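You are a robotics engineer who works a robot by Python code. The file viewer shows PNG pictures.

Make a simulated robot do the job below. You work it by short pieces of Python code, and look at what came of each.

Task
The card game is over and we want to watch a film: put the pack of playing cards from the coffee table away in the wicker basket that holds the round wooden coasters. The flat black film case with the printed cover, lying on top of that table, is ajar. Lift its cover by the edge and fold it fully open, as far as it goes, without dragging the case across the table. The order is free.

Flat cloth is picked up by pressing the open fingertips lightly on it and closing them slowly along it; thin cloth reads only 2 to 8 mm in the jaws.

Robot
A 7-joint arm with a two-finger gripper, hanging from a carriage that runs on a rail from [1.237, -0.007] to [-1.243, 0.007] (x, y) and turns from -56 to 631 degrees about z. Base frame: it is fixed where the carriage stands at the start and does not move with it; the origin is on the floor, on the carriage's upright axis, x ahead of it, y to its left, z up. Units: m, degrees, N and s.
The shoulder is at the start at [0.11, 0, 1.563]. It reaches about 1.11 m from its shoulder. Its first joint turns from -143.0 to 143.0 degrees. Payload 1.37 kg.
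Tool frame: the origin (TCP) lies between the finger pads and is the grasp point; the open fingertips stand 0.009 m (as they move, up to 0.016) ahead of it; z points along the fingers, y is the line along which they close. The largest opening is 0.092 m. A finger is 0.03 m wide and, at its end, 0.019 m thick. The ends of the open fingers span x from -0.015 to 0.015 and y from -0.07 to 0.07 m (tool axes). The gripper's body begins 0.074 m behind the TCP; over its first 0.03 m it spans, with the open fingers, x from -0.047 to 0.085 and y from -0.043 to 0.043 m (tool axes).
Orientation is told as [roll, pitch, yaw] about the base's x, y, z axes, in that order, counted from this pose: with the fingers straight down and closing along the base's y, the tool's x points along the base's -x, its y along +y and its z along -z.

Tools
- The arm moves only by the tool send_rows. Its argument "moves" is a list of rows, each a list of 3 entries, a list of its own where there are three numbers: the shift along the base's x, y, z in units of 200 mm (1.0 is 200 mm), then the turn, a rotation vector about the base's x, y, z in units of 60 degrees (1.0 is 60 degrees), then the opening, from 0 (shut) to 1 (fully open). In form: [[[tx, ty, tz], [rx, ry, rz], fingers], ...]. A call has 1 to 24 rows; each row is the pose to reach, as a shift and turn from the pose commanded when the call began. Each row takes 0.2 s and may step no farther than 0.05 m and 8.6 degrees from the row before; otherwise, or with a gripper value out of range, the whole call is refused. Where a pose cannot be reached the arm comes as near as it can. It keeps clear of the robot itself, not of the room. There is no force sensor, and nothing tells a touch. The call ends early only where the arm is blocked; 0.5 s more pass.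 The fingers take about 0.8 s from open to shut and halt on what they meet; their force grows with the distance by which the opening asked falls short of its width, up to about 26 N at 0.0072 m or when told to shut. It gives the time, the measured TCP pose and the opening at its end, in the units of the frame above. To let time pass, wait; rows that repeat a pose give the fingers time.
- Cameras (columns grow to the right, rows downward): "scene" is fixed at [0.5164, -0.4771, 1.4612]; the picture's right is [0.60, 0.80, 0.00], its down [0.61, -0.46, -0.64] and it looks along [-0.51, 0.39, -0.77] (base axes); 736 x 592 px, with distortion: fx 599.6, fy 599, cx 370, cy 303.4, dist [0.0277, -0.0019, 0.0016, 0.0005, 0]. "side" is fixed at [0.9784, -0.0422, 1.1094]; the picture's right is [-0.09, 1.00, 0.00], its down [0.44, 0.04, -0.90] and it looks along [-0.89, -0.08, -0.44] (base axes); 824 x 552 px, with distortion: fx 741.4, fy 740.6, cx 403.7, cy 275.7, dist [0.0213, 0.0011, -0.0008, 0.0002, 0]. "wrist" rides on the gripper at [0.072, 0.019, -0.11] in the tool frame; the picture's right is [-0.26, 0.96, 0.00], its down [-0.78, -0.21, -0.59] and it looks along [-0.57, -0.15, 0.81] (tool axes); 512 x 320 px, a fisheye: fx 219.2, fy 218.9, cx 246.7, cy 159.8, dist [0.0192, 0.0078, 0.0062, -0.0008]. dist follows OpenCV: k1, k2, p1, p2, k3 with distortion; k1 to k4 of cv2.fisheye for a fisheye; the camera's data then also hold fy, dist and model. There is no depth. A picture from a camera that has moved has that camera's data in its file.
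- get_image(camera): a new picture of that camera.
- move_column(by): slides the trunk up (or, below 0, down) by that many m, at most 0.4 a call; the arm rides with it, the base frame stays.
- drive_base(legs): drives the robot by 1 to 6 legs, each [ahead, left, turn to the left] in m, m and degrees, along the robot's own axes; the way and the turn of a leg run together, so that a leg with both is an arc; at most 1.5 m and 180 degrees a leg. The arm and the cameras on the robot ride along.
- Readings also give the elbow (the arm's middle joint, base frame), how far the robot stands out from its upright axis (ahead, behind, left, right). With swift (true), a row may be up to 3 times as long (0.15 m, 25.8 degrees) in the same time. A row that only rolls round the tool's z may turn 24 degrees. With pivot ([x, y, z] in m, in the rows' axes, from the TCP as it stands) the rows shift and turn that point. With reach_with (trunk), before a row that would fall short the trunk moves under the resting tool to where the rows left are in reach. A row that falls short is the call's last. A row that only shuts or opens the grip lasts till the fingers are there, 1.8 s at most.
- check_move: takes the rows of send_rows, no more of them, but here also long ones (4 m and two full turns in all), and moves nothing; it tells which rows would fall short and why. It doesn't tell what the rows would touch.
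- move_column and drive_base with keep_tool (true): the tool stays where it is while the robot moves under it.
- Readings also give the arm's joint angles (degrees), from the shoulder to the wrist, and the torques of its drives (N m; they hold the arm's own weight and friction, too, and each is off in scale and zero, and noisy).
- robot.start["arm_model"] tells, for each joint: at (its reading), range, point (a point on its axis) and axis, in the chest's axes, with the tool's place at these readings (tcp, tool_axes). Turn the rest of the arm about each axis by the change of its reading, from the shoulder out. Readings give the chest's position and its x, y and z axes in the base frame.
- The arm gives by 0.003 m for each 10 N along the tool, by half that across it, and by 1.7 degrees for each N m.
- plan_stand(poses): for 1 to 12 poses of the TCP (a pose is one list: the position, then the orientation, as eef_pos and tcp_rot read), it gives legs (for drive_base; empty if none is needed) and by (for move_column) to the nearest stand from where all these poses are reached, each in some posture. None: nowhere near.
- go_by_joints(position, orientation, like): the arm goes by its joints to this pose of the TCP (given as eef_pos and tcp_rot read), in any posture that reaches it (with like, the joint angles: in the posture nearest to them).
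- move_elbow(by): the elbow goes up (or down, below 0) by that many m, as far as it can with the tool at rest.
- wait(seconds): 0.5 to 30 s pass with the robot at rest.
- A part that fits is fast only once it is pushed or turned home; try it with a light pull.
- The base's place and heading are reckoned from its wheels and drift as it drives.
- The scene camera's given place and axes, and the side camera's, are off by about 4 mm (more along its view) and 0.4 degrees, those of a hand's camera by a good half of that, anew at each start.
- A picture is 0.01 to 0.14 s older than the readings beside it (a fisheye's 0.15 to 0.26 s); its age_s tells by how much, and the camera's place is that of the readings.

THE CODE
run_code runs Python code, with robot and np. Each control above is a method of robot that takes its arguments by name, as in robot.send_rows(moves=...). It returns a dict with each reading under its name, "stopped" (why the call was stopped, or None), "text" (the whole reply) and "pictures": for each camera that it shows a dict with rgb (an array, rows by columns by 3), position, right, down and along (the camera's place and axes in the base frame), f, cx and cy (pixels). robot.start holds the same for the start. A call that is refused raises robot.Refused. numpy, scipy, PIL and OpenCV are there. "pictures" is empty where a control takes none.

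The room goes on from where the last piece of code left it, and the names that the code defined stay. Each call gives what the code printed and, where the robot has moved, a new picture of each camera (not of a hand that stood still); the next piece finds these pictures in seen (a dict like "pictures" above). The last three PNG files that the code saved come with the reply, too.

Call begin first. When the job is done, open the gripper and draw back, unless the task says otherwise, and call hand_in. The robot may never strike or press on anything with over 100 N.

Request:
begin()

```text
The code runs in /workdir/runs/start0.
time_s: 0.0
eef_pos: [0.4753, -0.3288, 0.8727]
tcp_rot: [0.0, 0.0, 0.0]
grip_width: 0.0921
joint angles: [61.4, 5.7, -22.2, 23.0, -44.9, -36.2, -62.8]
joint torques: [1.0, 15.5, -3.5, 3.03, 0.0, -0.14, 0.08]
elbow: [0.371, -0.1248, 1.1188]
trunk travel left (down, up): [-0.475, 0.106]
robot x, y, heading: [-0.001, 0.0006, 0.0]
stands out: [0.537, 0.14, 0.105, 0.399]
chest position: [-0.0001, -0.0002, 1.4783]
chest axes: [[1.0, 0.0, 0.0], [0.0, 1.0, 0.0], [0.0, 0.0, 1.0]]
at 0 s; pictures: scene, wrist, side
```

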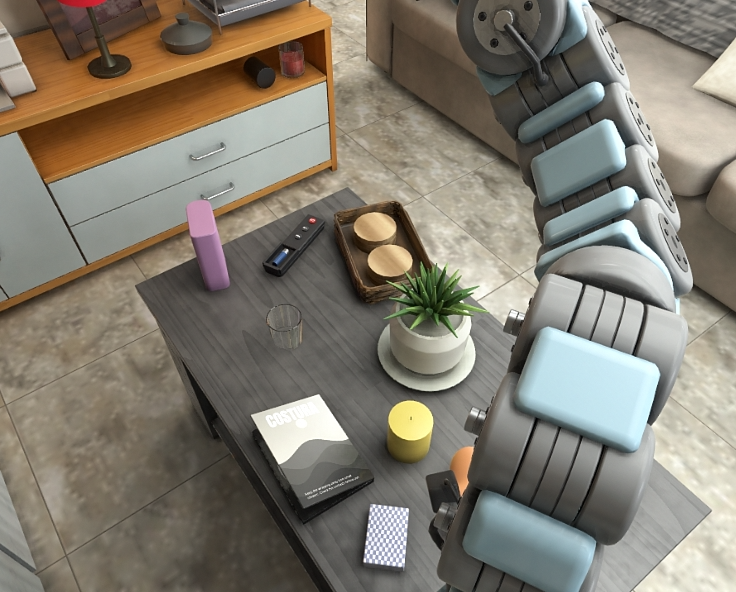

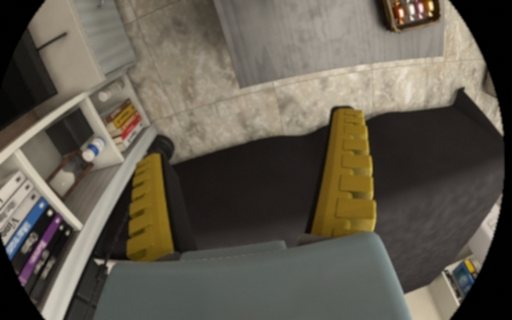

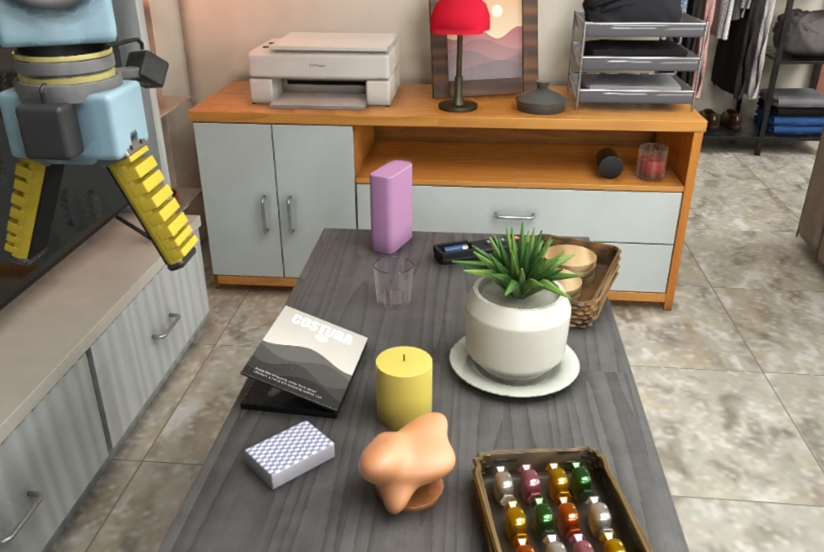

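```python
import cv2, numpy as np
from PIL import Image
print(robot.start.keys())
for k,v in robot.start.items():
    if k not in('pictures',): print(k, v)
for c,p in robot.start['pictures'].items():
    print(c,{k:(v if k!='rgb' else v.shape) for k,v in p.items()})
S0=robot.start['pictures']
def crop(p,box,s,name):
    im=Image.fromarray(p['rgb']).crop(box)
    im=im.resize((int(im.width*s),int(im.height*s)),Image.BICUBIC)
    im.save(name)
crop(S0['scene'],(230,370,450,590),4.5,'a.png')
crop(S0['side'],(220,290,460,500),4.5,'b.png')
crop(S0['scene'],(300,180,500,380),4.5,'c.png')
```

```text
dict_keys(['stopped', 'text', 'time_s', 'eef_pos', 'tcp_rot', 'grip_width', 'joint angles', 'joint torques', 'elbow', 'trunk travel left (down, up)', 'robot x, y, heading', 'stands out', 'chest position', 'chest axes', 'pictures', 'arm_model'])
stopped None
text time_s: 0.0
eef_pos: [0.4753, -0.3288, 0.8727]
tcp_rot: [0.0, 0.0, 0.0]
grip_width: 0.0921
joint angles: [61.4, 5.7, -22.2, 23.0, -44.9, -36.2, -62.8]
joint torques: [1.0, 15.5, -3.5, 3.03, 0.0, -0.14, 0.08]
elbow: [0.371, -0.1248, 1.1188]
trunk travel left (down, up): [-0.475, 0.106]
robot x, y, heading: [-0.001, 0.0006, 0.0]
stands out: [0.537, 0.14, 0.105, 0.399]
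chest position: [-0.0001, -0.0002, 1.4783]
chest axes: [[1.0, 0.0, 0.0], [0.0, 1.0, 0.0], [0.0, 0.0, 1.0]]
time_s 0.0
eef_pos [0.4753, -0.3288, 0.8727]
tcp_rot [0.0, 0.0, 0.0]
grip_width 0.0921
joint angles [61.4, 5.7, -22.2, 23.0, -44.9, -36.2, -62.8]
joint torques [1.0, 15.5, -3.5, 3.03, 0.0, -0.14, 0.08]
elbow [0.371, -0.1248, 1.1188]
trunk travel left (down, up) [-0.475, 0.106]
robot x, y, heading [-0.001, 0.0006, 0.0]
stands out [0.537, 0.14, 0.105, 0.399]
chest position [-0.0001, -0.0002, 1.4783]
chest axes [[1.0, 0.0, 0.0], [0.0, 1.0, 0.0], [0.0, 0.0, 1.0]]
arm_model {'at': [61.37, 5.74, -22.24, 22.99, -44.93, -36.2, -62.81], 'range': [[-141.0, 141.0], [-24.0, 37.0], [-36.0, 36.0], [-17.0, 37.0], [-164.0, 164.0], [-39.0, 39.0], [-172.0, 172.0]], 'point': [[0.11, 0.0, 0.085], [0.1198, -0.0179, -0.1346], [0.1611, -0.0397, -0.26], [0.37, -0.126, -0.357], [0.3996, -0.1834, -0.3352], [0.474, -0.3284, -0.3914], [0.474, -0.3284, -0.4514]], 'axis': [[0.0, 0.0, -1.0], [-2.6332, -1.4374, 0.0], [-0.9153, 1.6767, -0.5923], [-2.1075, -2.0959, -2.6769], [0.433, -0.843, 0.3191], [-2.6686, -1.3707, 0.0003], [-0.0001, -0.0001, -1.0]], 'slides': [False, False, False, False, False, False, False], 'tcp': [0.474, -0.3285, -0.6044], 'tool_axes': [[-1.0, 0.0001, 0.0001], [0.0001, 1.0, -0.0001], [-0.0001, -0.0001, -1.0]]}
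scene {'position': array([ 0.5164, -0.4771,  1.4612]), 'right': array([0.6, 0.8, 0. ]), 'down': array([ 0.6129, -0.4596, -0.6428]), 'along': array([-0.5142,  0.3856, -0.7661]), 'f': 599.6, 'cx': 370.0, 'cy': 303.4, 'fy': 599.0, 'dist': array([ 0.0277, -0.0019,  0.0016,  0.0005,  0.    ]), 'model': 'radial', 'age_s': 0.067, 'rgb': (592, 736, 3)}
wrist {'position': array([ 0.4018, -0.3084,  0.9839]), 'right': array([0.2631, 0.9647, 0.0019]), 'down': array([ 0.7781, -0.2133,  0.5908]), 'along': array([ 0.5704, -0.154 , -0.8068]), 'f': 219.2, 'cx': 246.7, 'cy': 159.8, 'fy': 218.9, 'dist': array([ 0.0192,  0.0078,  0.0062, -0.0008]), 'model': 'fisheye', 'age_s': 0.21, 'rgb': (320, 512, 3)}
side {'position': array([ 0.9784, -0.0422,  1.1094]), 'right': array([-0.0912,  0.9958,  0.    ]), 'down': array([ 0.4402,  0.0403, -0.897 ]), 'along': array([-0.8933, -0.0818, -0.442 ]), 'f': 741.4, 'cx': 403.7, 'cy': 275.7, 'fy': 740.6, 'dist': array([ 0.0213,  0.0011, -0.0008,  0.0002,  0.    ]), 'model': 'radial', 'age_s': 0.056, 'rgb': (552, 824, 3)}
at 0 s; pictures: a.png, b.png, c.png
```

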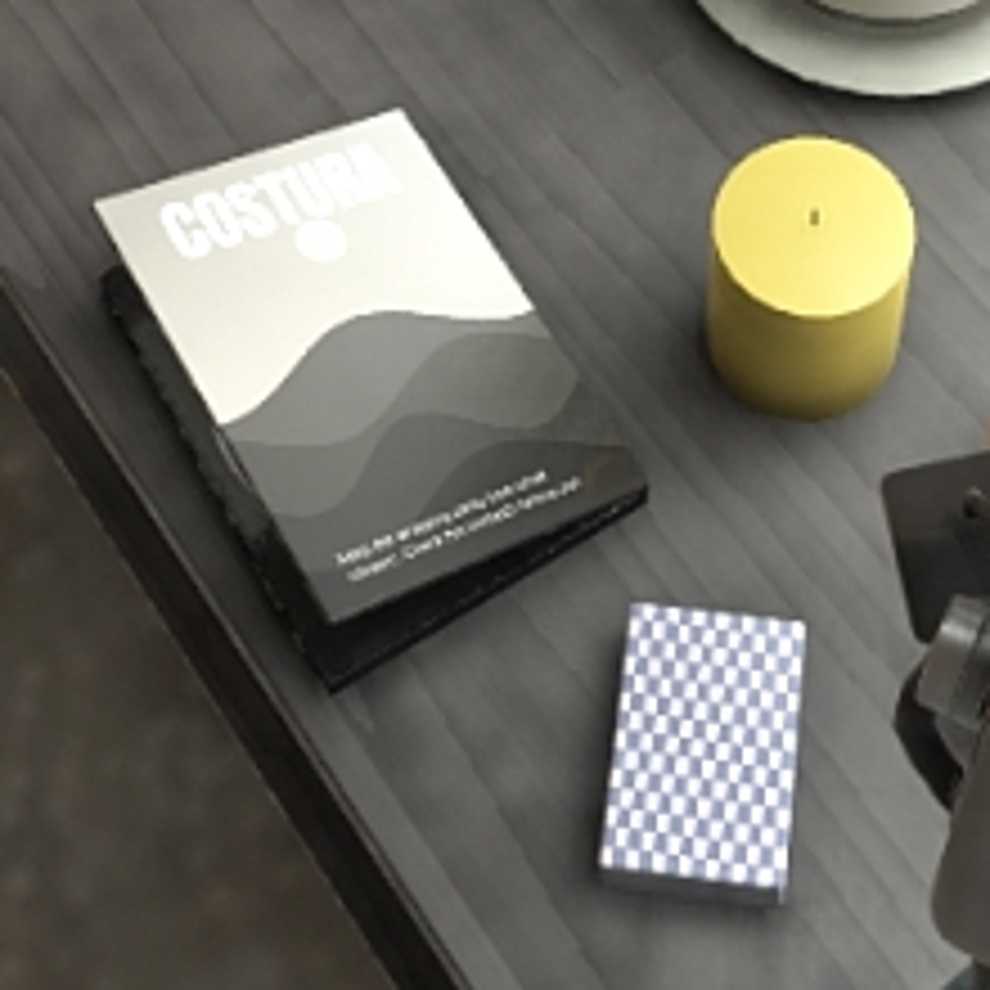

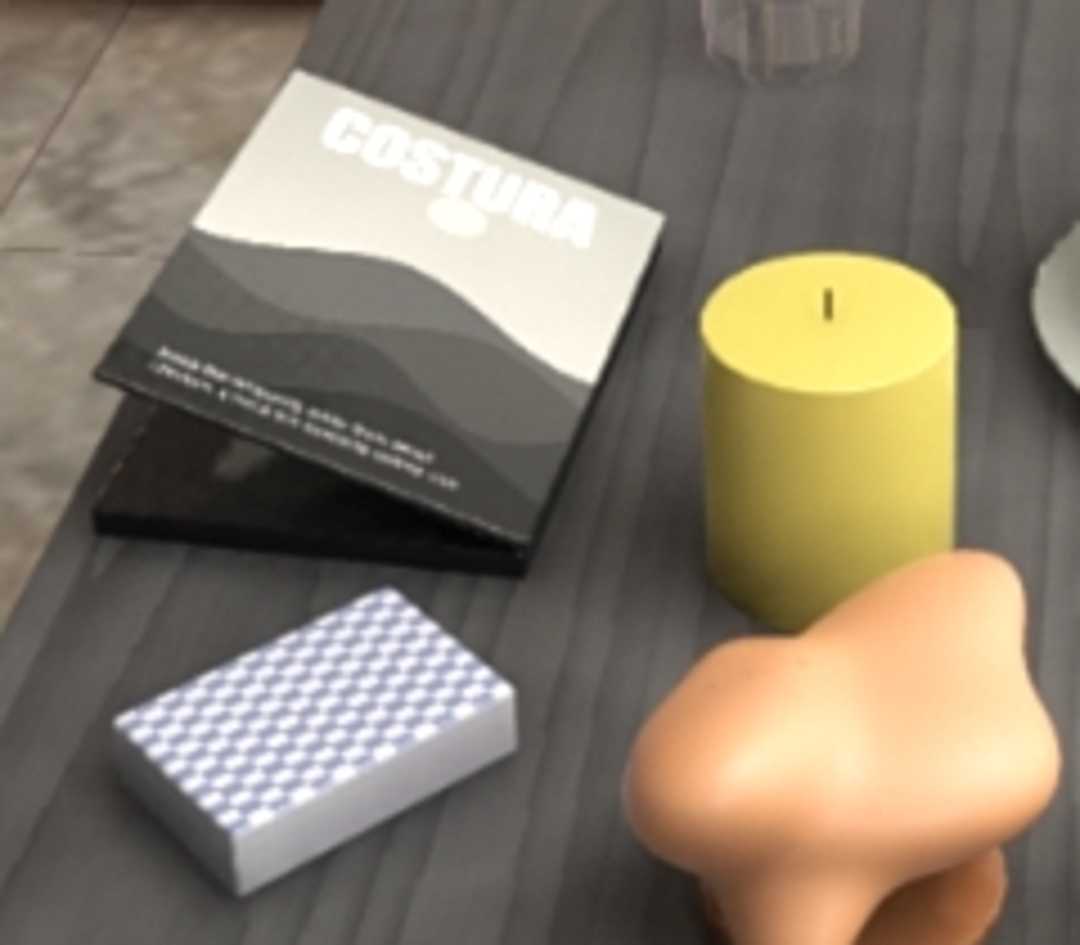

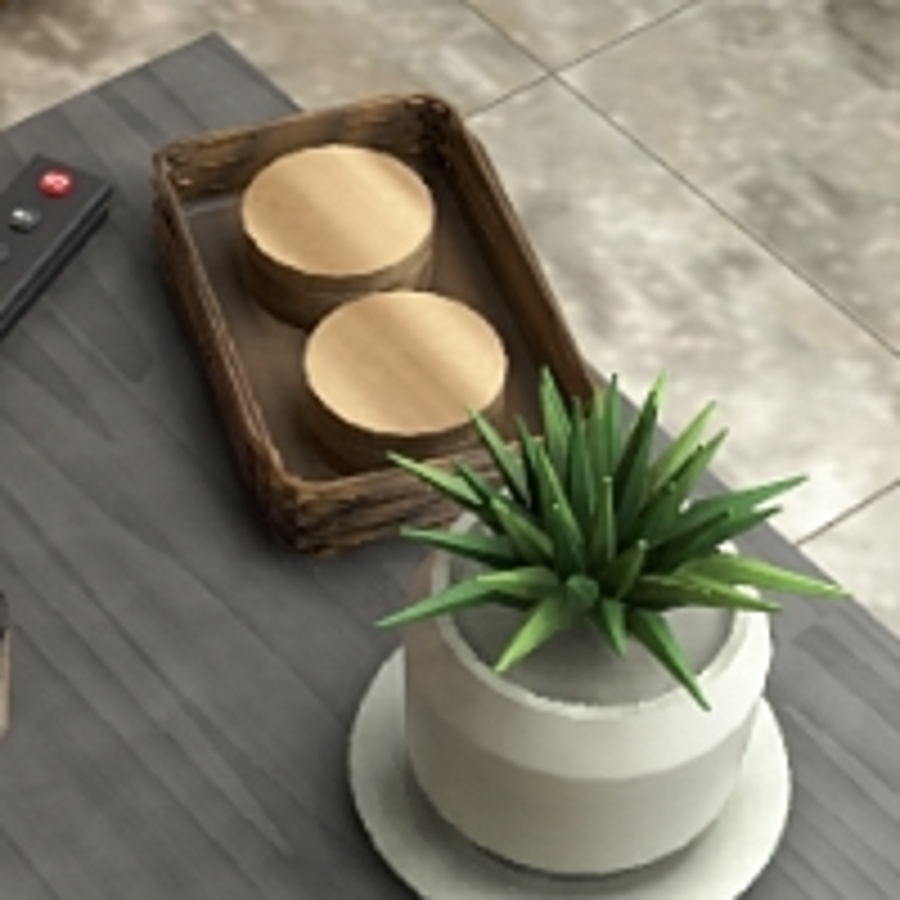

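```python
def ray(p,u,v):
    K=np.array([[p['f'],0,p['cx']],[0,p['fy'],p['cy']],[0,0,1]])
    pt=np.array([[[u,v]]],float)
    if p['model']=='fisheye':
        n=cv2.fisheye.undistortPoints(pt,K,np.array(p['dist'],float))[0,0]
    else:
        n=cv2.undistortPoints(pt,K,np.array(p['dist'],float))[0,0]
    d=n[0]*np.array(p['right'])+n[1]*np.array(p['down'])+np.array(p['along'])
    return np.array(p['position'],float), d/np.linalg.norm(d)
def proj(p,X):
    X=np.atleast_2d(np.array(X,float))-np.array(p['position'])
    c=np.stack([X@np.array(p['right']),X@np.array(p['down']),X@np.array(p['along'])],1)
    K=np.array([[p['f'],0,p['cx']],[0,p['fy'],p['cy']],[0,0,1]])
    if p['model']=='fisheye':
        r=np.hypot(c[:,0],c[:,1]); th=np.arctan2(r,c[:,2]); k=p['dist']
        td=th*(1+k[0]*th**2+k[1]*th**4+k[2]*th**6+k[3]*th**8)
        s=td/np.maximum(r,1e-9)
        return np.stack([p['cx']+p['f']*c[:,0]*s,p['cy']+p['fy']*c[:,1]*s],1)
    o,_=cv2.projectPoints(c.reshape(-1,1,3),np.zeros(3),np.zeros(3),K,np.array(p['dist'],float))
    return o.reshape(-1,2)
def tri(*obs):
    A=np.zeros((3,3));b=np.zeros(3);R=[]
    for p,u,v in obs:
        o,d=ray(p,u,v);M=np.eye(3)-np.outer(d,d);A+=M;b+=M@o;R.append((o,M))
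    X=np.linalg.solve(A,b)
    return X,[float(np.linalg.norm(M@(X-o))) for o,M in R]
def onz(p,u,v,z):
    o,d=ray(p,u,v); return o+d*(z-o[2])/d[2]
np.set_printoptions(precision=4,suppress=True)
sc,sd=S0['scene'],S0['side']
A=lambda x,y:(sc,230+x/4.5-0.5,370+y/4.5-0.5)
B=lambda x,y:(sd,220+x/4.5-0.5,290+y/4.5-0.5)
for n,a,b in [('cov far free',(95,203),(297,70)),('cov far hinge',(401,108),(665,216)),('cov near hinge',(648,483),(528,541)),('cov near free',(330,622),(95,375)),
 ('base near free bottom',(333,693),(97,533)),('base near hinge bottom',(648,503),(525,577)),
 ('card1',(632,603),(389,587)),('card2',(806,621),(514,686)),('card3',(785,886),(232,836)),('card4',(601,866),(113,722)),('card3 bottom',(781,905),(238,896)),
 ('wick top',(815,211),(828,290)),('wick bot',(814,224),(828,320))]:
    X,e=tri(A(*a),B(*b));print(n,X,np.round(e,4))
print('table corners',tri((sc,136,286),(sd,324,229)),tri((sc,348,187),(sd,589,237)))
```

```text
cov far free [-0.023  -0.3258  0.5502] [0.0063 0.0063]
cov far hinge [-0.0132 -0.1958  0.5036] [0.0063 0.0063]
cov near hinge [ 0.1763 -0.2117  0.503 ] [0.0065 0.0065]
cov near free [ 0.1668 -0.3419  0.5487] [0.0059 0.0059]
base near free bottom [ 0.1673 -0.3468  0.491 ] [0.0058 0.0058]
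base near hinge bottom [ 0.1782 -0.213   0.4909] [0.0068 0.0068]
card1 [ 0.2115 -0.2458  0.5106] [0.0063 0.0063]
card2 [ 0.2549 -0.201   0.513 ] [0.0059 0.0059]
card3 [ 0.3197 -0.2635  0.5119] [0.0054 0.0054]
card4 [ 0.277  -0.3083  0.5107] [0.006 0.006]
card3 bottom [ 0.3193 -0.2638  0.4911] [0.0055 0.0055]
wick top [ 0.1595 -0.1226  0.586 ] [0.0061 0.0061]
wick bot [ 0.1594 -0.1224  0.5757] [0.0059 0.0059]
table corners (array([-0.4901, -0.3564,  0.484 ]), [0.006682197324888236, 0.006682197324888268]) (array([-0.485 ,  0.2087,  0.4877]), [0.00786219753102305, 0.007862197531023006])
at 0 s; pictures: none, as the robot has not moved
```

```python
from scipy.spatial.transform import Rotation as Rot, Slerp
R0=np.diag([-1.,1,-1])
def rpy2R(r): return Rot.from_euler('xyz',r,degrees=True).as_matrix()@R0
def R2rpy(R): return Rot.from_matrix(R@R0.T).as_euler('xyz',degrees=True)
st={'p':np.array(robot.start['eef_pos']),'R':rpy2R(robot.start['tcp_rot']),'g':1.0,'last':robot.start}
def rows_for(way,step=0.04,astep=7.0):
    # way: list of (p,R,g)
    out=[];p,R,g=st['p'],st['R'],st['g']
    for (p1,R1,g1) in way:
        p1=np.array(p1,float)
        rv=Rot.from_matrix(R1@R.T).as_rotvec()
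        n=max(1,int(np.ceil(np.linalg.norm(p1-p)/step-1e-6)),int(np.ceil(np.degrees(np.linalg.norm(rv))/astep-1e-6)))
        for i in range(1,n+1):
            t=i/n
            out.append((p+(p1-p)*t,Rot.from_rotvec(rv*t).as_matrix()@R,g+(g1-g)*t))
        p,R,g=p1,R1,g1
    return out
def enc(poses):
    return [[list(map(float,(p-st['p'])/0.2)),list(map(float,np.degrees(Rot.from_matrix(R@st['R'].T).as_rotvec())/60)),float(np.clip(g,0,1))] for p,R,g in poses]
def show(r):
    print({k:r.get(k) for k in('time_s','eef_pos','tcp_rot','grip_width','joint angles','joint torques','elbow','stopped')})
def run(poses,quiet=False,**kw):
    for i in range(0,len(poses),24):
        ch=poses[i:i+24]
        r=robot.send_rows(moves=enc(ch),**kw)
        st['last']=r
        st['p'],st['R'],st['g']=ch[-1]
        err=np.linalg.norm(np.array(r['eef_pos'])-st['p']); aerr=np.degrees(Rot.from_matrix(rpy2R(r['tcp_rot'])@st['R'].T).magnitude())
        if r['stopped'] or err>0.006 or aerr>3:
            print('!!',err,aerr,r['text']);return r
    if not quiet: show(r)
    return r
def go(p=None,rpy=None,g=None,R=None,step=0.04,astep=7.0,quiet=False,**kw):
    p=st['p'] if p is None else p
    R=(st['R'] if rpy is None else rpy2R(rpy)) if R is None else R
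    g=st['g'] if g is None else g
    return run(rows_for([(p,R,g)],step,astep),quiet=quiet,**kw)
def chk(way):
    r=robot.check_move(moves=enc([(np.array(p,float),R,g) for p,R,g in way]));print(r['text']);return r
def sync(r):
    st['p']=np.array(r['eef_pos']);st['R']=rpy2R(r['tcp_rot']);st['last']=r
r=chk([([0.3,-0.27,0.78],rpy2R([0,0,0]),1),([0.15,-0.27,0.75],rpy2R([0,0,0]),1),([0.27,-0.25,0.7],rpy2R([0,0,45]),1),([0.27,-0.25,0.5],rpy2R([0,0,45]),1)])
print(robot.plan_stand(poses=[[0.27,-0.25,0.5,0,0,-45],[0.27,-0.25,0.7,0,0,-45],[-0.2,0.15,0.55,0,0,0]]))
```

```text
would fall short: row 4 (row 4: the arm is stretched; short by 0.014 m and 0.0 degrees; the last pose is in reach with the trunk moved by -0.1 m; with reach_with the robot looks for a place from which the rows are in reach)
{'stopped': None, 'text': 'legs: []\nby: -0.2', 'legs': [], 'by': -0.2, 'pictures': {}}
at 0 s; pictures: scene, wrist, side
```

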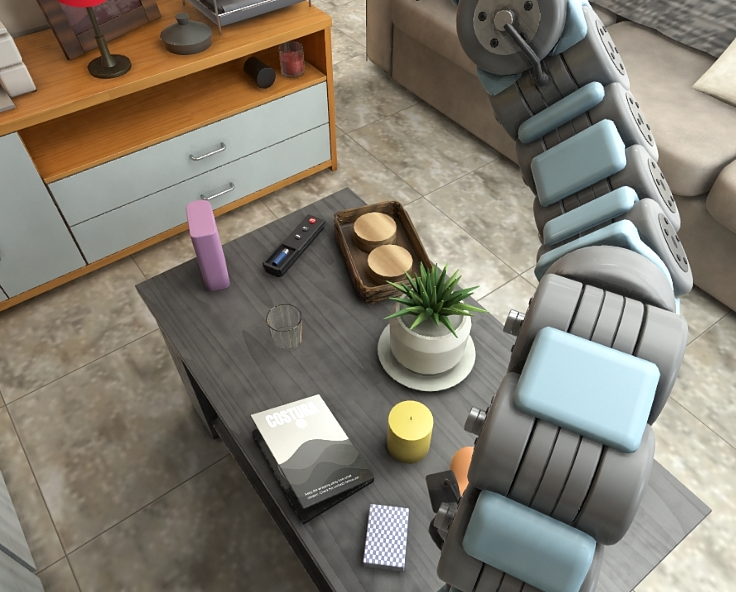

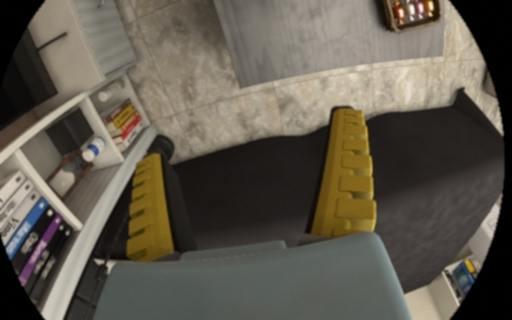

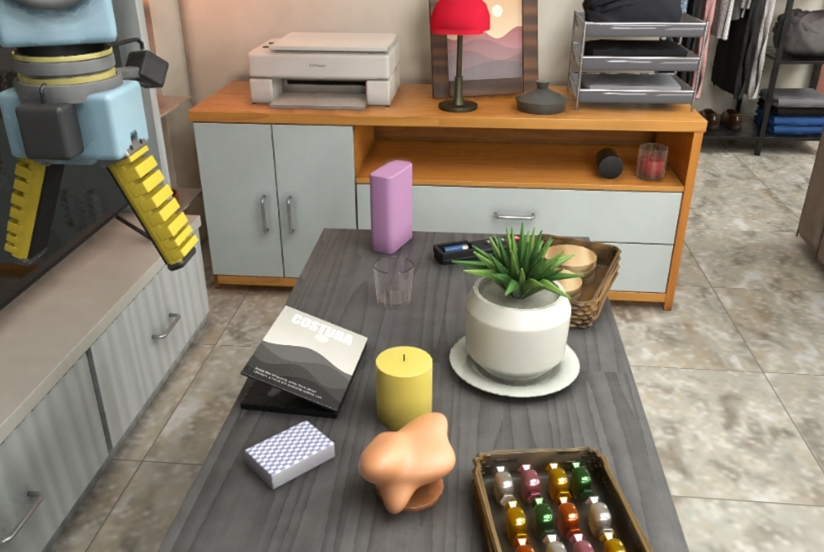

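```python
r=robot.move_column(by=-0.15);show(r);print(r['text']);sync(r)
st['R']=rpy2R([0,0,0])
r=go([0.2,-0.27,0.72],[0,0,0])
W=[]
def snap(tag=None,cams=('wrist','scene','side')):
    robot.wait(seconds=0.5)
    d={c:robot.get_image(camera=c)['pictures'][c] for c in cams}
    d['p']=st['p'].copy();d['R']=st['R'].copy();d['g']=st['g']
    W.append(d);return d
d=snap()
crop(d['wrist'],(0,0,512,320),2.5,'a.png')
```

```text
{'time_s': 2.4, 'eef_pos': [0.4734, -0.3289, 0.7247], 'tcp_rot': [0.0, 0.0, 0.0], 'grip_width': 0.0916, 'joint angles': [61.5, 5.7, -22.4, 23.0, -45.3, -36.2, -63.0], 'joint torques': [1.76, 16.3, -3.71, 3.02, 0.07, -0.22, 0.17], 'elbow': [0.3719, -0.125, 0.972], 'stopped': None}
time_s: 2.4
eef_pos: [0.4734, -0.3289, 0.7247]
tcp_rot: [0.0, 0.0, 0.0]
grip_width: 0.0916
joint angles: [61.5, 5.7, -22.4, 23.0, -45.3, -36.2, -63.0]
joint torques: [1.76, 16.3, -3.71, 3.02, 0.07, -0.22, 0.17]
elbow: [0.3719, -0.125, 0.972]
trunk travel left (down, up): [-0.325, 0.256]
robot x, y, heading: [-0.001, 0.0006, 0.0]
stands out: [0.536, 0.14, 0.105, 0.399]
chest position: [0.0012, 0.0, 1.3279]
chest axes: [[1.0, 0.0, -0.0001], [0.0, 1.0, 0.0], [0.0001, 0.0, 1.0]]
{'time_s': 4.3, 'eef_pos': [0.2014, -0.2681, 0.7199], 'tcp_rot': [-0.1, -0.2, 0.0], 'grip_width': 0.0916, 'joint angles': [68.2, -3.3, -31.0, 35.4, -63.8, -35.0, -113.8], 'joint torques': [0.68, 8.16, -0.95, 2.13, -0.03, 0.13, 0.13], 'elbow': [0.2918, -0.0574, 0.9782], 'stopped': None}
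at 5 s; pictures: scene, wrist, side, a.png
```

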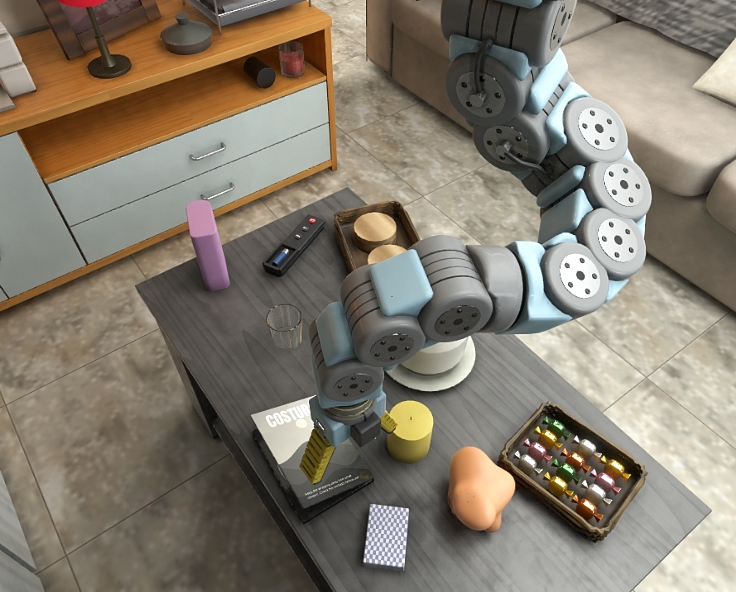

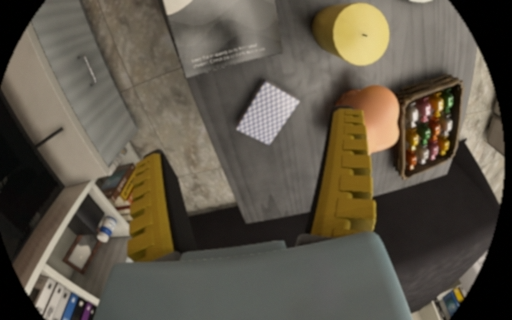

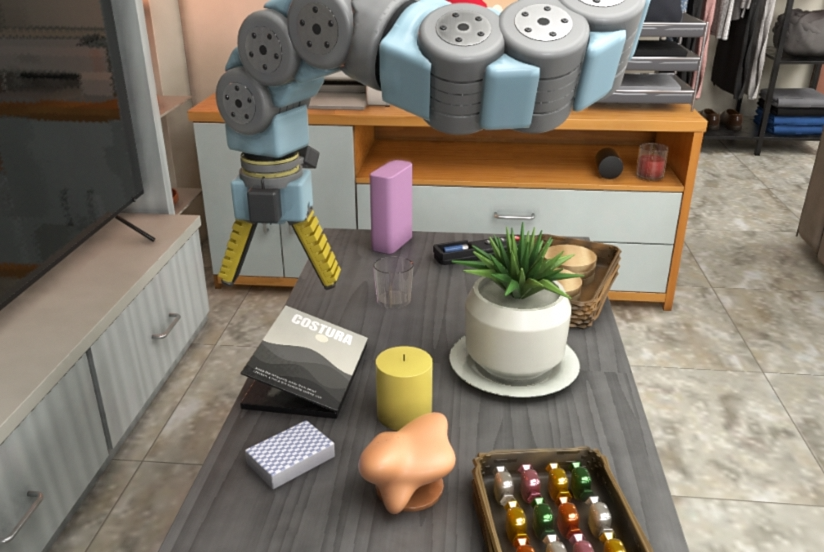

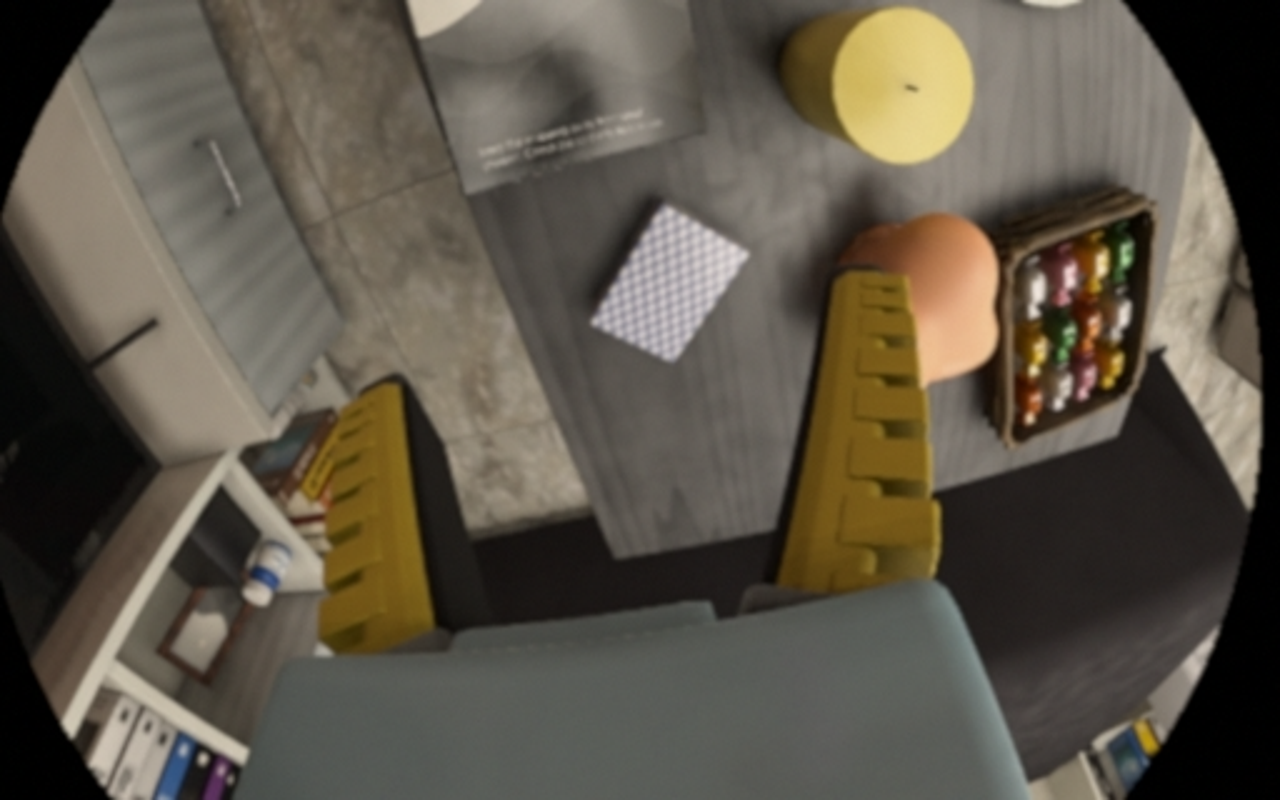

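```python
r=robot.move_column(by=0.06,keep_tool=True);show(r)
chk([([0.05,-0.27,0.70],rpy2R([0,0,0]),1),([0.0,-0.25,0.68],rpy2R([0,0,0]),1),([0.2,-0.25,0.66],rpy2R([0,0,-45]),1)])
```

```text
{'time_s': 6.3, 'eef_pos': [0.2015, -0.2689, 0.7198], 'tcp_rot': [0.0, 0.0, -0.1], 'grip_width': 0.0916, 'joint angles': [81.4, -5.1, -30.5, 31.6, -57.7, -31.2, -112.7], 'joint torques': [0.14, 7.55, -1.98, 1.88, -0.04, -0.2, 0.06], 'elbow': [0.2855, -0.0625, 1.0135], 'stopped': None}
every row is in reach
at 6 s; pictures: scene, wrist, side
```

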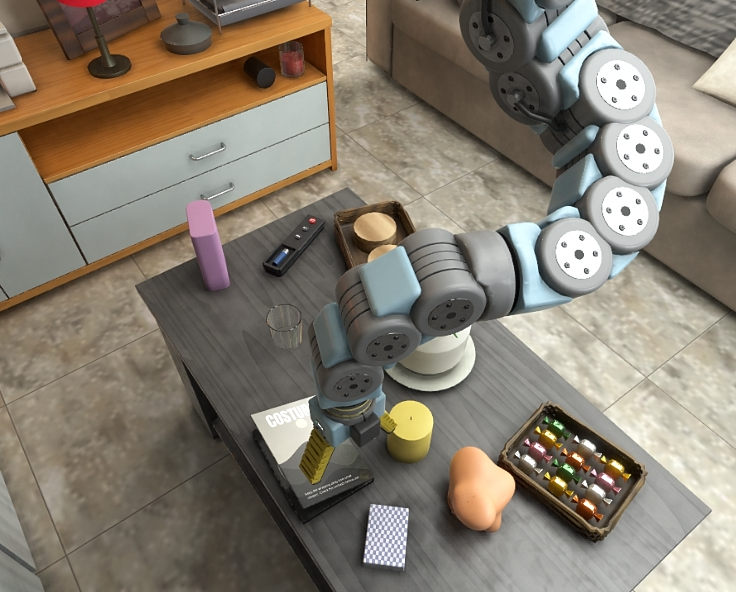

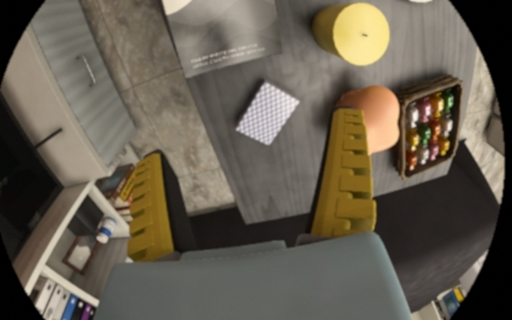

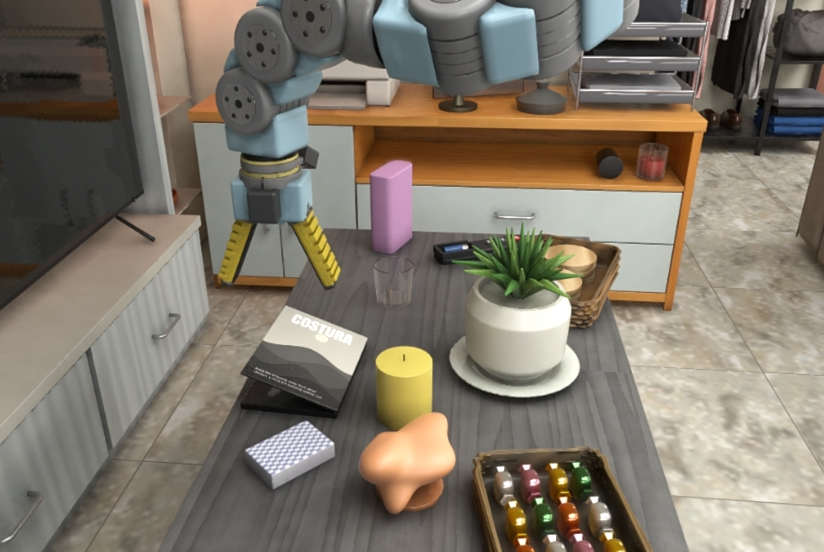

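```python
go([0.08,-0.24,0.70],[0,0,0]);d=snap();crop(d['wrist'],(60,0,460,260),3,'a.png')
go([0.0,-0.30,0.66],[0,0,20]);d=snap();crop(d['wrist'],(60,0,460,260),3,'b.png')
go([0.2,-0.24,0.64],[0,0,-45]);d=snap();crop(d['wrist'],(60,0,460,260),3,'c.png')
```

```text
{'time_s': 7.6, 'eef_pos': [0.0816, -0.2387, 0.6986], 'tcp_rot': [0.0, -0.3, 0.0], 'grip_width': 0.0916, 'joint angles': [101.2, -7.4, -22.5, 32.9, -41.3, -33.0, -129.6], 'joint torques': [0.72, 6.23, -1.13, 3.75, -0.03, -0.11, 0.07], 'elbow': [0.2253, -0.0625, 0.9786], 'stopped': None}
{'time_s': 9.1, 'eef_pos': [0.0031, -0.2989, 0.66], 'tcp_rot': [0.5, -0.3, 19.8], 'grip_width': 0.0916, 'joint angles': [118.9, -3.3, -12.1, 27.9, -24.5, -33.4, -147.6], 'joint torques': [0.72, 14.29, -1.63, 3.85, 0.07, -0.04, 0.04], 'elbow': [0.1423, -0.12, 0.9369], 'stopped': None}
{'time_s': 12.0, 'eef_pos': [0.2028, -0.2387, 0.6416], 'tcp_rot': [-0.3, 0.2, -45.1], 'grip_width': 0.0916, 'joint angles': [102.9, -8.6, -31.4, 26.6, -57.5, -24.1, -72.7], 'joint torques': [1.34, 5.48, -3.32, 2.71, 0.02, -0.16, 0.03], 'elbow': [0.2986, -0.0589, 0.9984], 'stopped': None}
at 12 s; pictures: scene, wrist, side, a.png, b.png, c.png
```

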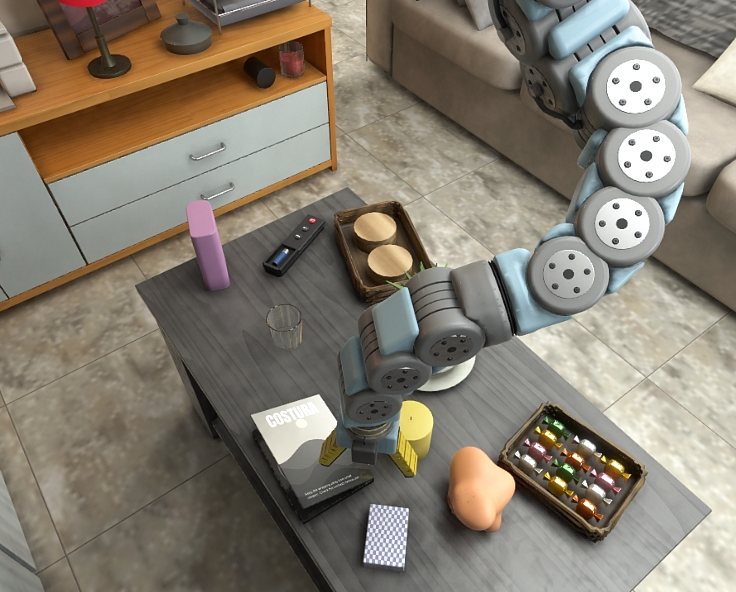

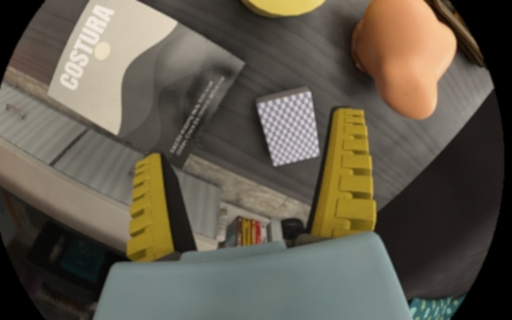

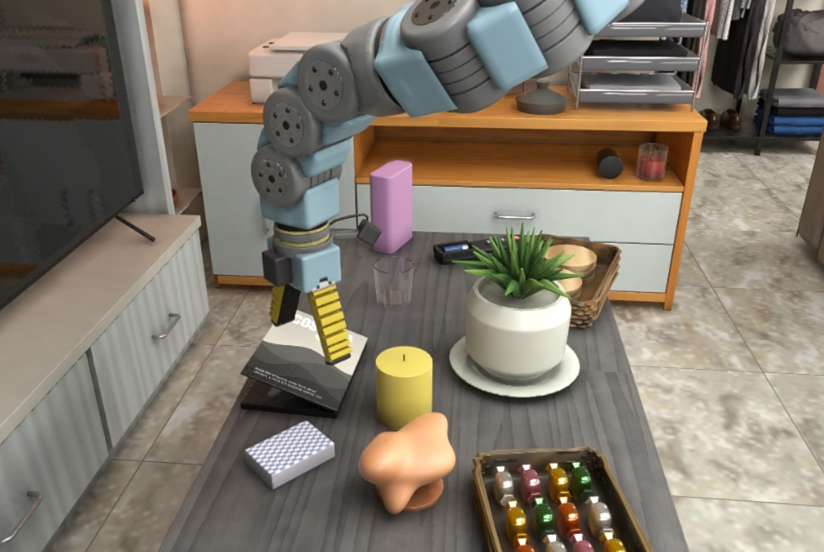

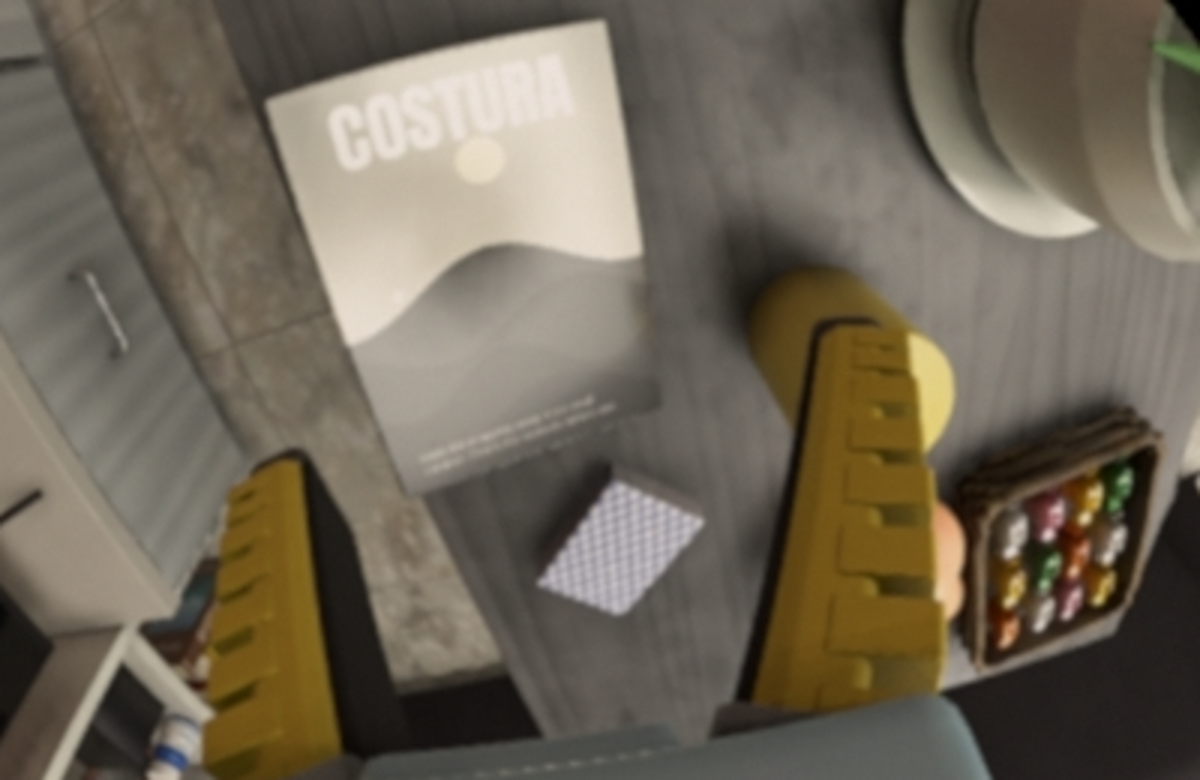

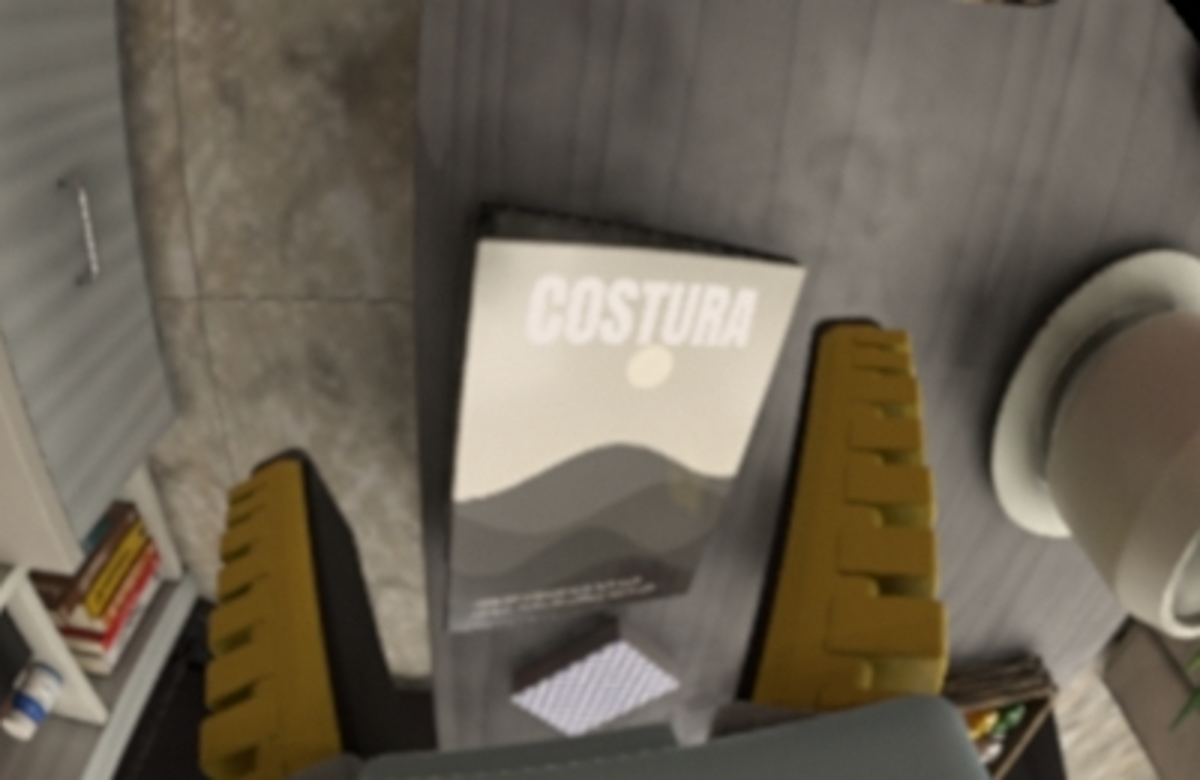

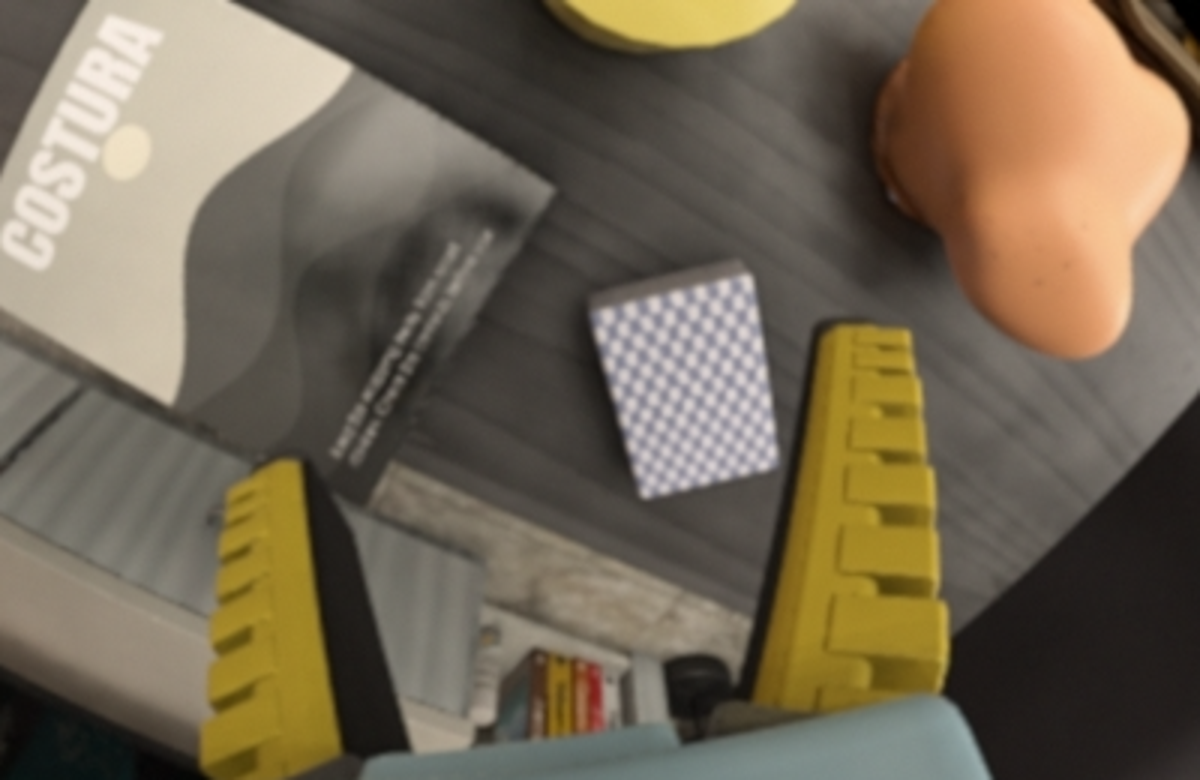

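```python
from scipy.optimize import least_squares
OBS=[] # (name, camkey, pic, u, v)
def add(n,key,p,u,v): OBS.append((n,key,p,u,v))
for n,a,b in [('cff',(95,203),(297,70)),('cfh',(401,108),(665,216)),('cnh',(648,483),(528,541)),('cnf',(330,622),(95,375)),
 ('bnf',(333,693),(97,533)),('bnh',(648,503),(525,577)),
 ('k1',(632,603),(389,587)),('k2',(806,621),(514,686)),('k3',(785,886),(232,836)),('k4',(601,866),(113,722)),('k3b',(781,905),(238,896)),
 ('wt',(815,211),(828,290)),('wb',(814,224),(828,320)),('sun',(321,242),(457,217)),('wf',(219,427),(194,229)),('wh',(533,311),(592,383))]:
    add(n,'scene',*A(*a));add(n,'side',*B(*b))
add('t1','scene',sc,136,286);add('t1','side',sd,324,229);add('t2','scene',sc,348,187);add('t2','side',sd,589,237)
add('t3','scene',sc,711,512)
def addw(i,pts,x0=60,y0=0,s=3):
    for n,(x,y) in pts.items(): add(n,'w%d'%i,W[i]['wrist'],x0+x/s-0.5,y0+y/s-0.5)
addw(0,dict(cnh=(703,131),cnf=(467,194),k1=(666,203),k2=(750,255),k3=(673,363),k4=(590,322),wt=(917,89),wb=(905,87),t3=(1117,436),wf=(418,38)),0,0,2.5)
addw(1,dict(cff=(266,101),cfh=(604,19),cnh=(660,405),cnf=(410,495),k1=(617,479),k2=(704,521),k3=(622,616),k4=(537,584),sun=(480,160),wf=(351,346),wh=(641,258),t3=(1113,634)))
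addw(2,dict(cff=(479,239),cfh=(805,267),cnh=(688,593),cnf=(450,631),k1=(622,640),k2=(680,684),k4=(512,698),sun=(650,367),wf=(454,501),wh=(737,476)))
addw(3,dict(cnh=(556,189),cnf=(364,506),k1=(592,313),k2=(751,272),k3=(778,467),k4=(642,499),sun=(126,152),wf=(173,405),wh=(353,67)))
def adj(p,x,local=False):
    q=dict(p);M=np.stack([p['right'],p['down'],p['along']],1)
    q['position']=np.array(p['position'])+M@x[:3]
    M2=M@Rot.from_rotvec(x[3:6]).as_matrix()
    q['right'],q['down'],q['along']=M2.T
    return q
CAL={}
def BA():
    names=sorted({o[0] for o in OBS}); wk=sorted({o[1] for o in OBS if o[1][0]=='w'})
    X0=[tri(*[(o[2],o[3],o[4]) for o in OBS if o[0]==n])[0] for n in names]
    nc=3+len(wk)
    def unpack(x):
        c=x[:6*nc].reshape(nc,6);return c,x[6*nc:].reshape(-1,3)
    def res(x,det=False):
        c,X=unpack(x);r=[];cams={}
        for n,k,p,u,v in OBS:
            if k not in cams:
                cams[k]=adj(p,c[0]) if k=='scene' else adj(p,c[1]) if k=='side' else adj(p,c[2]+c[3+wk.index(k)])
            r.append((proj(cams[k],X[names.index(n)])[0]-(u,v))/0.5)
        if det: return r
        sg=np.array([[.003,.003,.005]+[np.radians(.3)]*3]*2+[[.002,.002,.003]+[np.radians(.2)]*3]+[[.0007]*3+[np.radians(.12)]*3]*len(wk))
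        return np.concatenate([np.concatenate(r),(c/sg).ravel()])
    s=least_squares(res,np.concatenate([np.zeros(6*nc),np.ravel(X0)]),x_scale=0.002,loss='soft_l1',f_scale=2)
    c,X=unpack(s.x);CAL.update(scene=c[0],side=c[1],wrist=c[2])
    print(np.hstack([c[:,:3]*1000,np.degrees(c[:,3:])]).round(2))
    rr=np.array(res(s.x,True))*0.5;print('rms px',np.sqrt((rr**2).mean()))
    for o,e in zip(OBS,rr):
        if np.abs(e).max()>1.2: print('big',o[0],o[1],e)
    return dict(zip(names,X))
P=BA()
for k,v in P.items():print(k,v)
def cal(p,name): return adj(p,CAL[name])
```

```text
[[ 1.57 -1.35 -0.1   0.19  0.28 -0.25]
 [-1.73 -0.12  1.3   0.08 -0.3   0.06]
 [ 1.29 -0.38  0.32  0.02  0.    0.04]
 [ 0.01 -0.17 -0.06  0.03 -0.04 -0.01]
 [ 0.16  0.22 -0.21 -0.02  0.   -0.01]
 [-0.09 -0.07 -0.02 -0.01 -0.01  0.05]
 [ 0.07 -0.03  0.32  0.    0.05 -0.01]]
rms px 0.31315468524162016
bnf [ 0.1764 -0.3447  0.5037]
bnh [ 0.1867 -0.2125  0.5036]
cff [-0.0123 -0.3251  0.5616]
cfh [-0.0025 -0.1965  0.5159]
cnf [ 0.1759 -0.3391  0.5604]
cnh [ 0.1854 -0.212   0.5158]
k1 [ 0.2198 -0.2443  0.5228]
k2 [ 0.2613 -0.2007  0.5236]
k3 [ 0.3261 -0.2624  0.5235]
k3b [ 0.3261 -0.2624  0.5035]
k4 [ 0.2838 -0.3068  0.5225]
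sun [ 0.0404 -0.2596  0.5377]
t1 [-0.4666 -0.3555  0.5004]
t2 [-0.4665  0.2006  0.5026]
t3 [0.5494 0.1957 0.5005]
wb [ 0.1677 -0.1238  0.5867]
wf [ 0.0939 -0.3331  0.5617]
wh [ 0.1038 -0.2052  0.5177]
wt [ 0.1677 -0.1236  0.597 ]
at 12 s; pictures: none, as the robot has not moved
```

```python
scC,sdC=cal(sc,'scene'),cal(sd,'side')
crop(sd,(440,200,640,400),5,'a.png')
C=lambda x,y:(scC,300+x/4.5-0.5,180+y/4.5-0.5)
# candle radius
for uv in [(712,228),(916,228),(815,136),(815,316)]:
    X=onz(scC,*A(*uv)[1:],0.587);print(X,np.linalg.norm(X[:2]-P['wb'][:2]))
for z in (0.55,0.56,0.57):
    print(z,[onz(*C(*q),z)[:2] for q in [(155,150),(440,92),(295,495),(338,209),(405,362)]])
print(onz(*C(305,555),0.502))
```

```text
[ 0.1464 -0.1543  0.587 ] 0.037178199292951214
[ 0.1907 -0.0946  0.587 ] 0.03715235388792318
[ 0.1389 -0.0997  0.587 ] 0.037532125977782965
[ 0.1959 -0.1465  0.587 ] 0.03620398781023742
0.55 [array([-0.3619,  0.0879]), array([-0.3114,  0.2323]), array([-0.1318,  0.0057]), array([-0.2717,  0.136 ]), array([-0.1683,  0.0973])]
0.56 [array([-0.3523,  0.0818]), array([-0.3023,  0.2246]), array([-0.1247,  0.0005]), array([-0.2631,  0.1293]), array([-0.1608,  0.0911])]
0.57 [array([-0.3426,  0.0756]), array([-0.2932,  0.2168]), array([-0.1176, -0.0048]), array([-0.2544,  0.1226]), array([-0.1533,  0.0848])]
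[-0.1332  0.0125  0.502 ]
at 12 s; pictures: a.png
```

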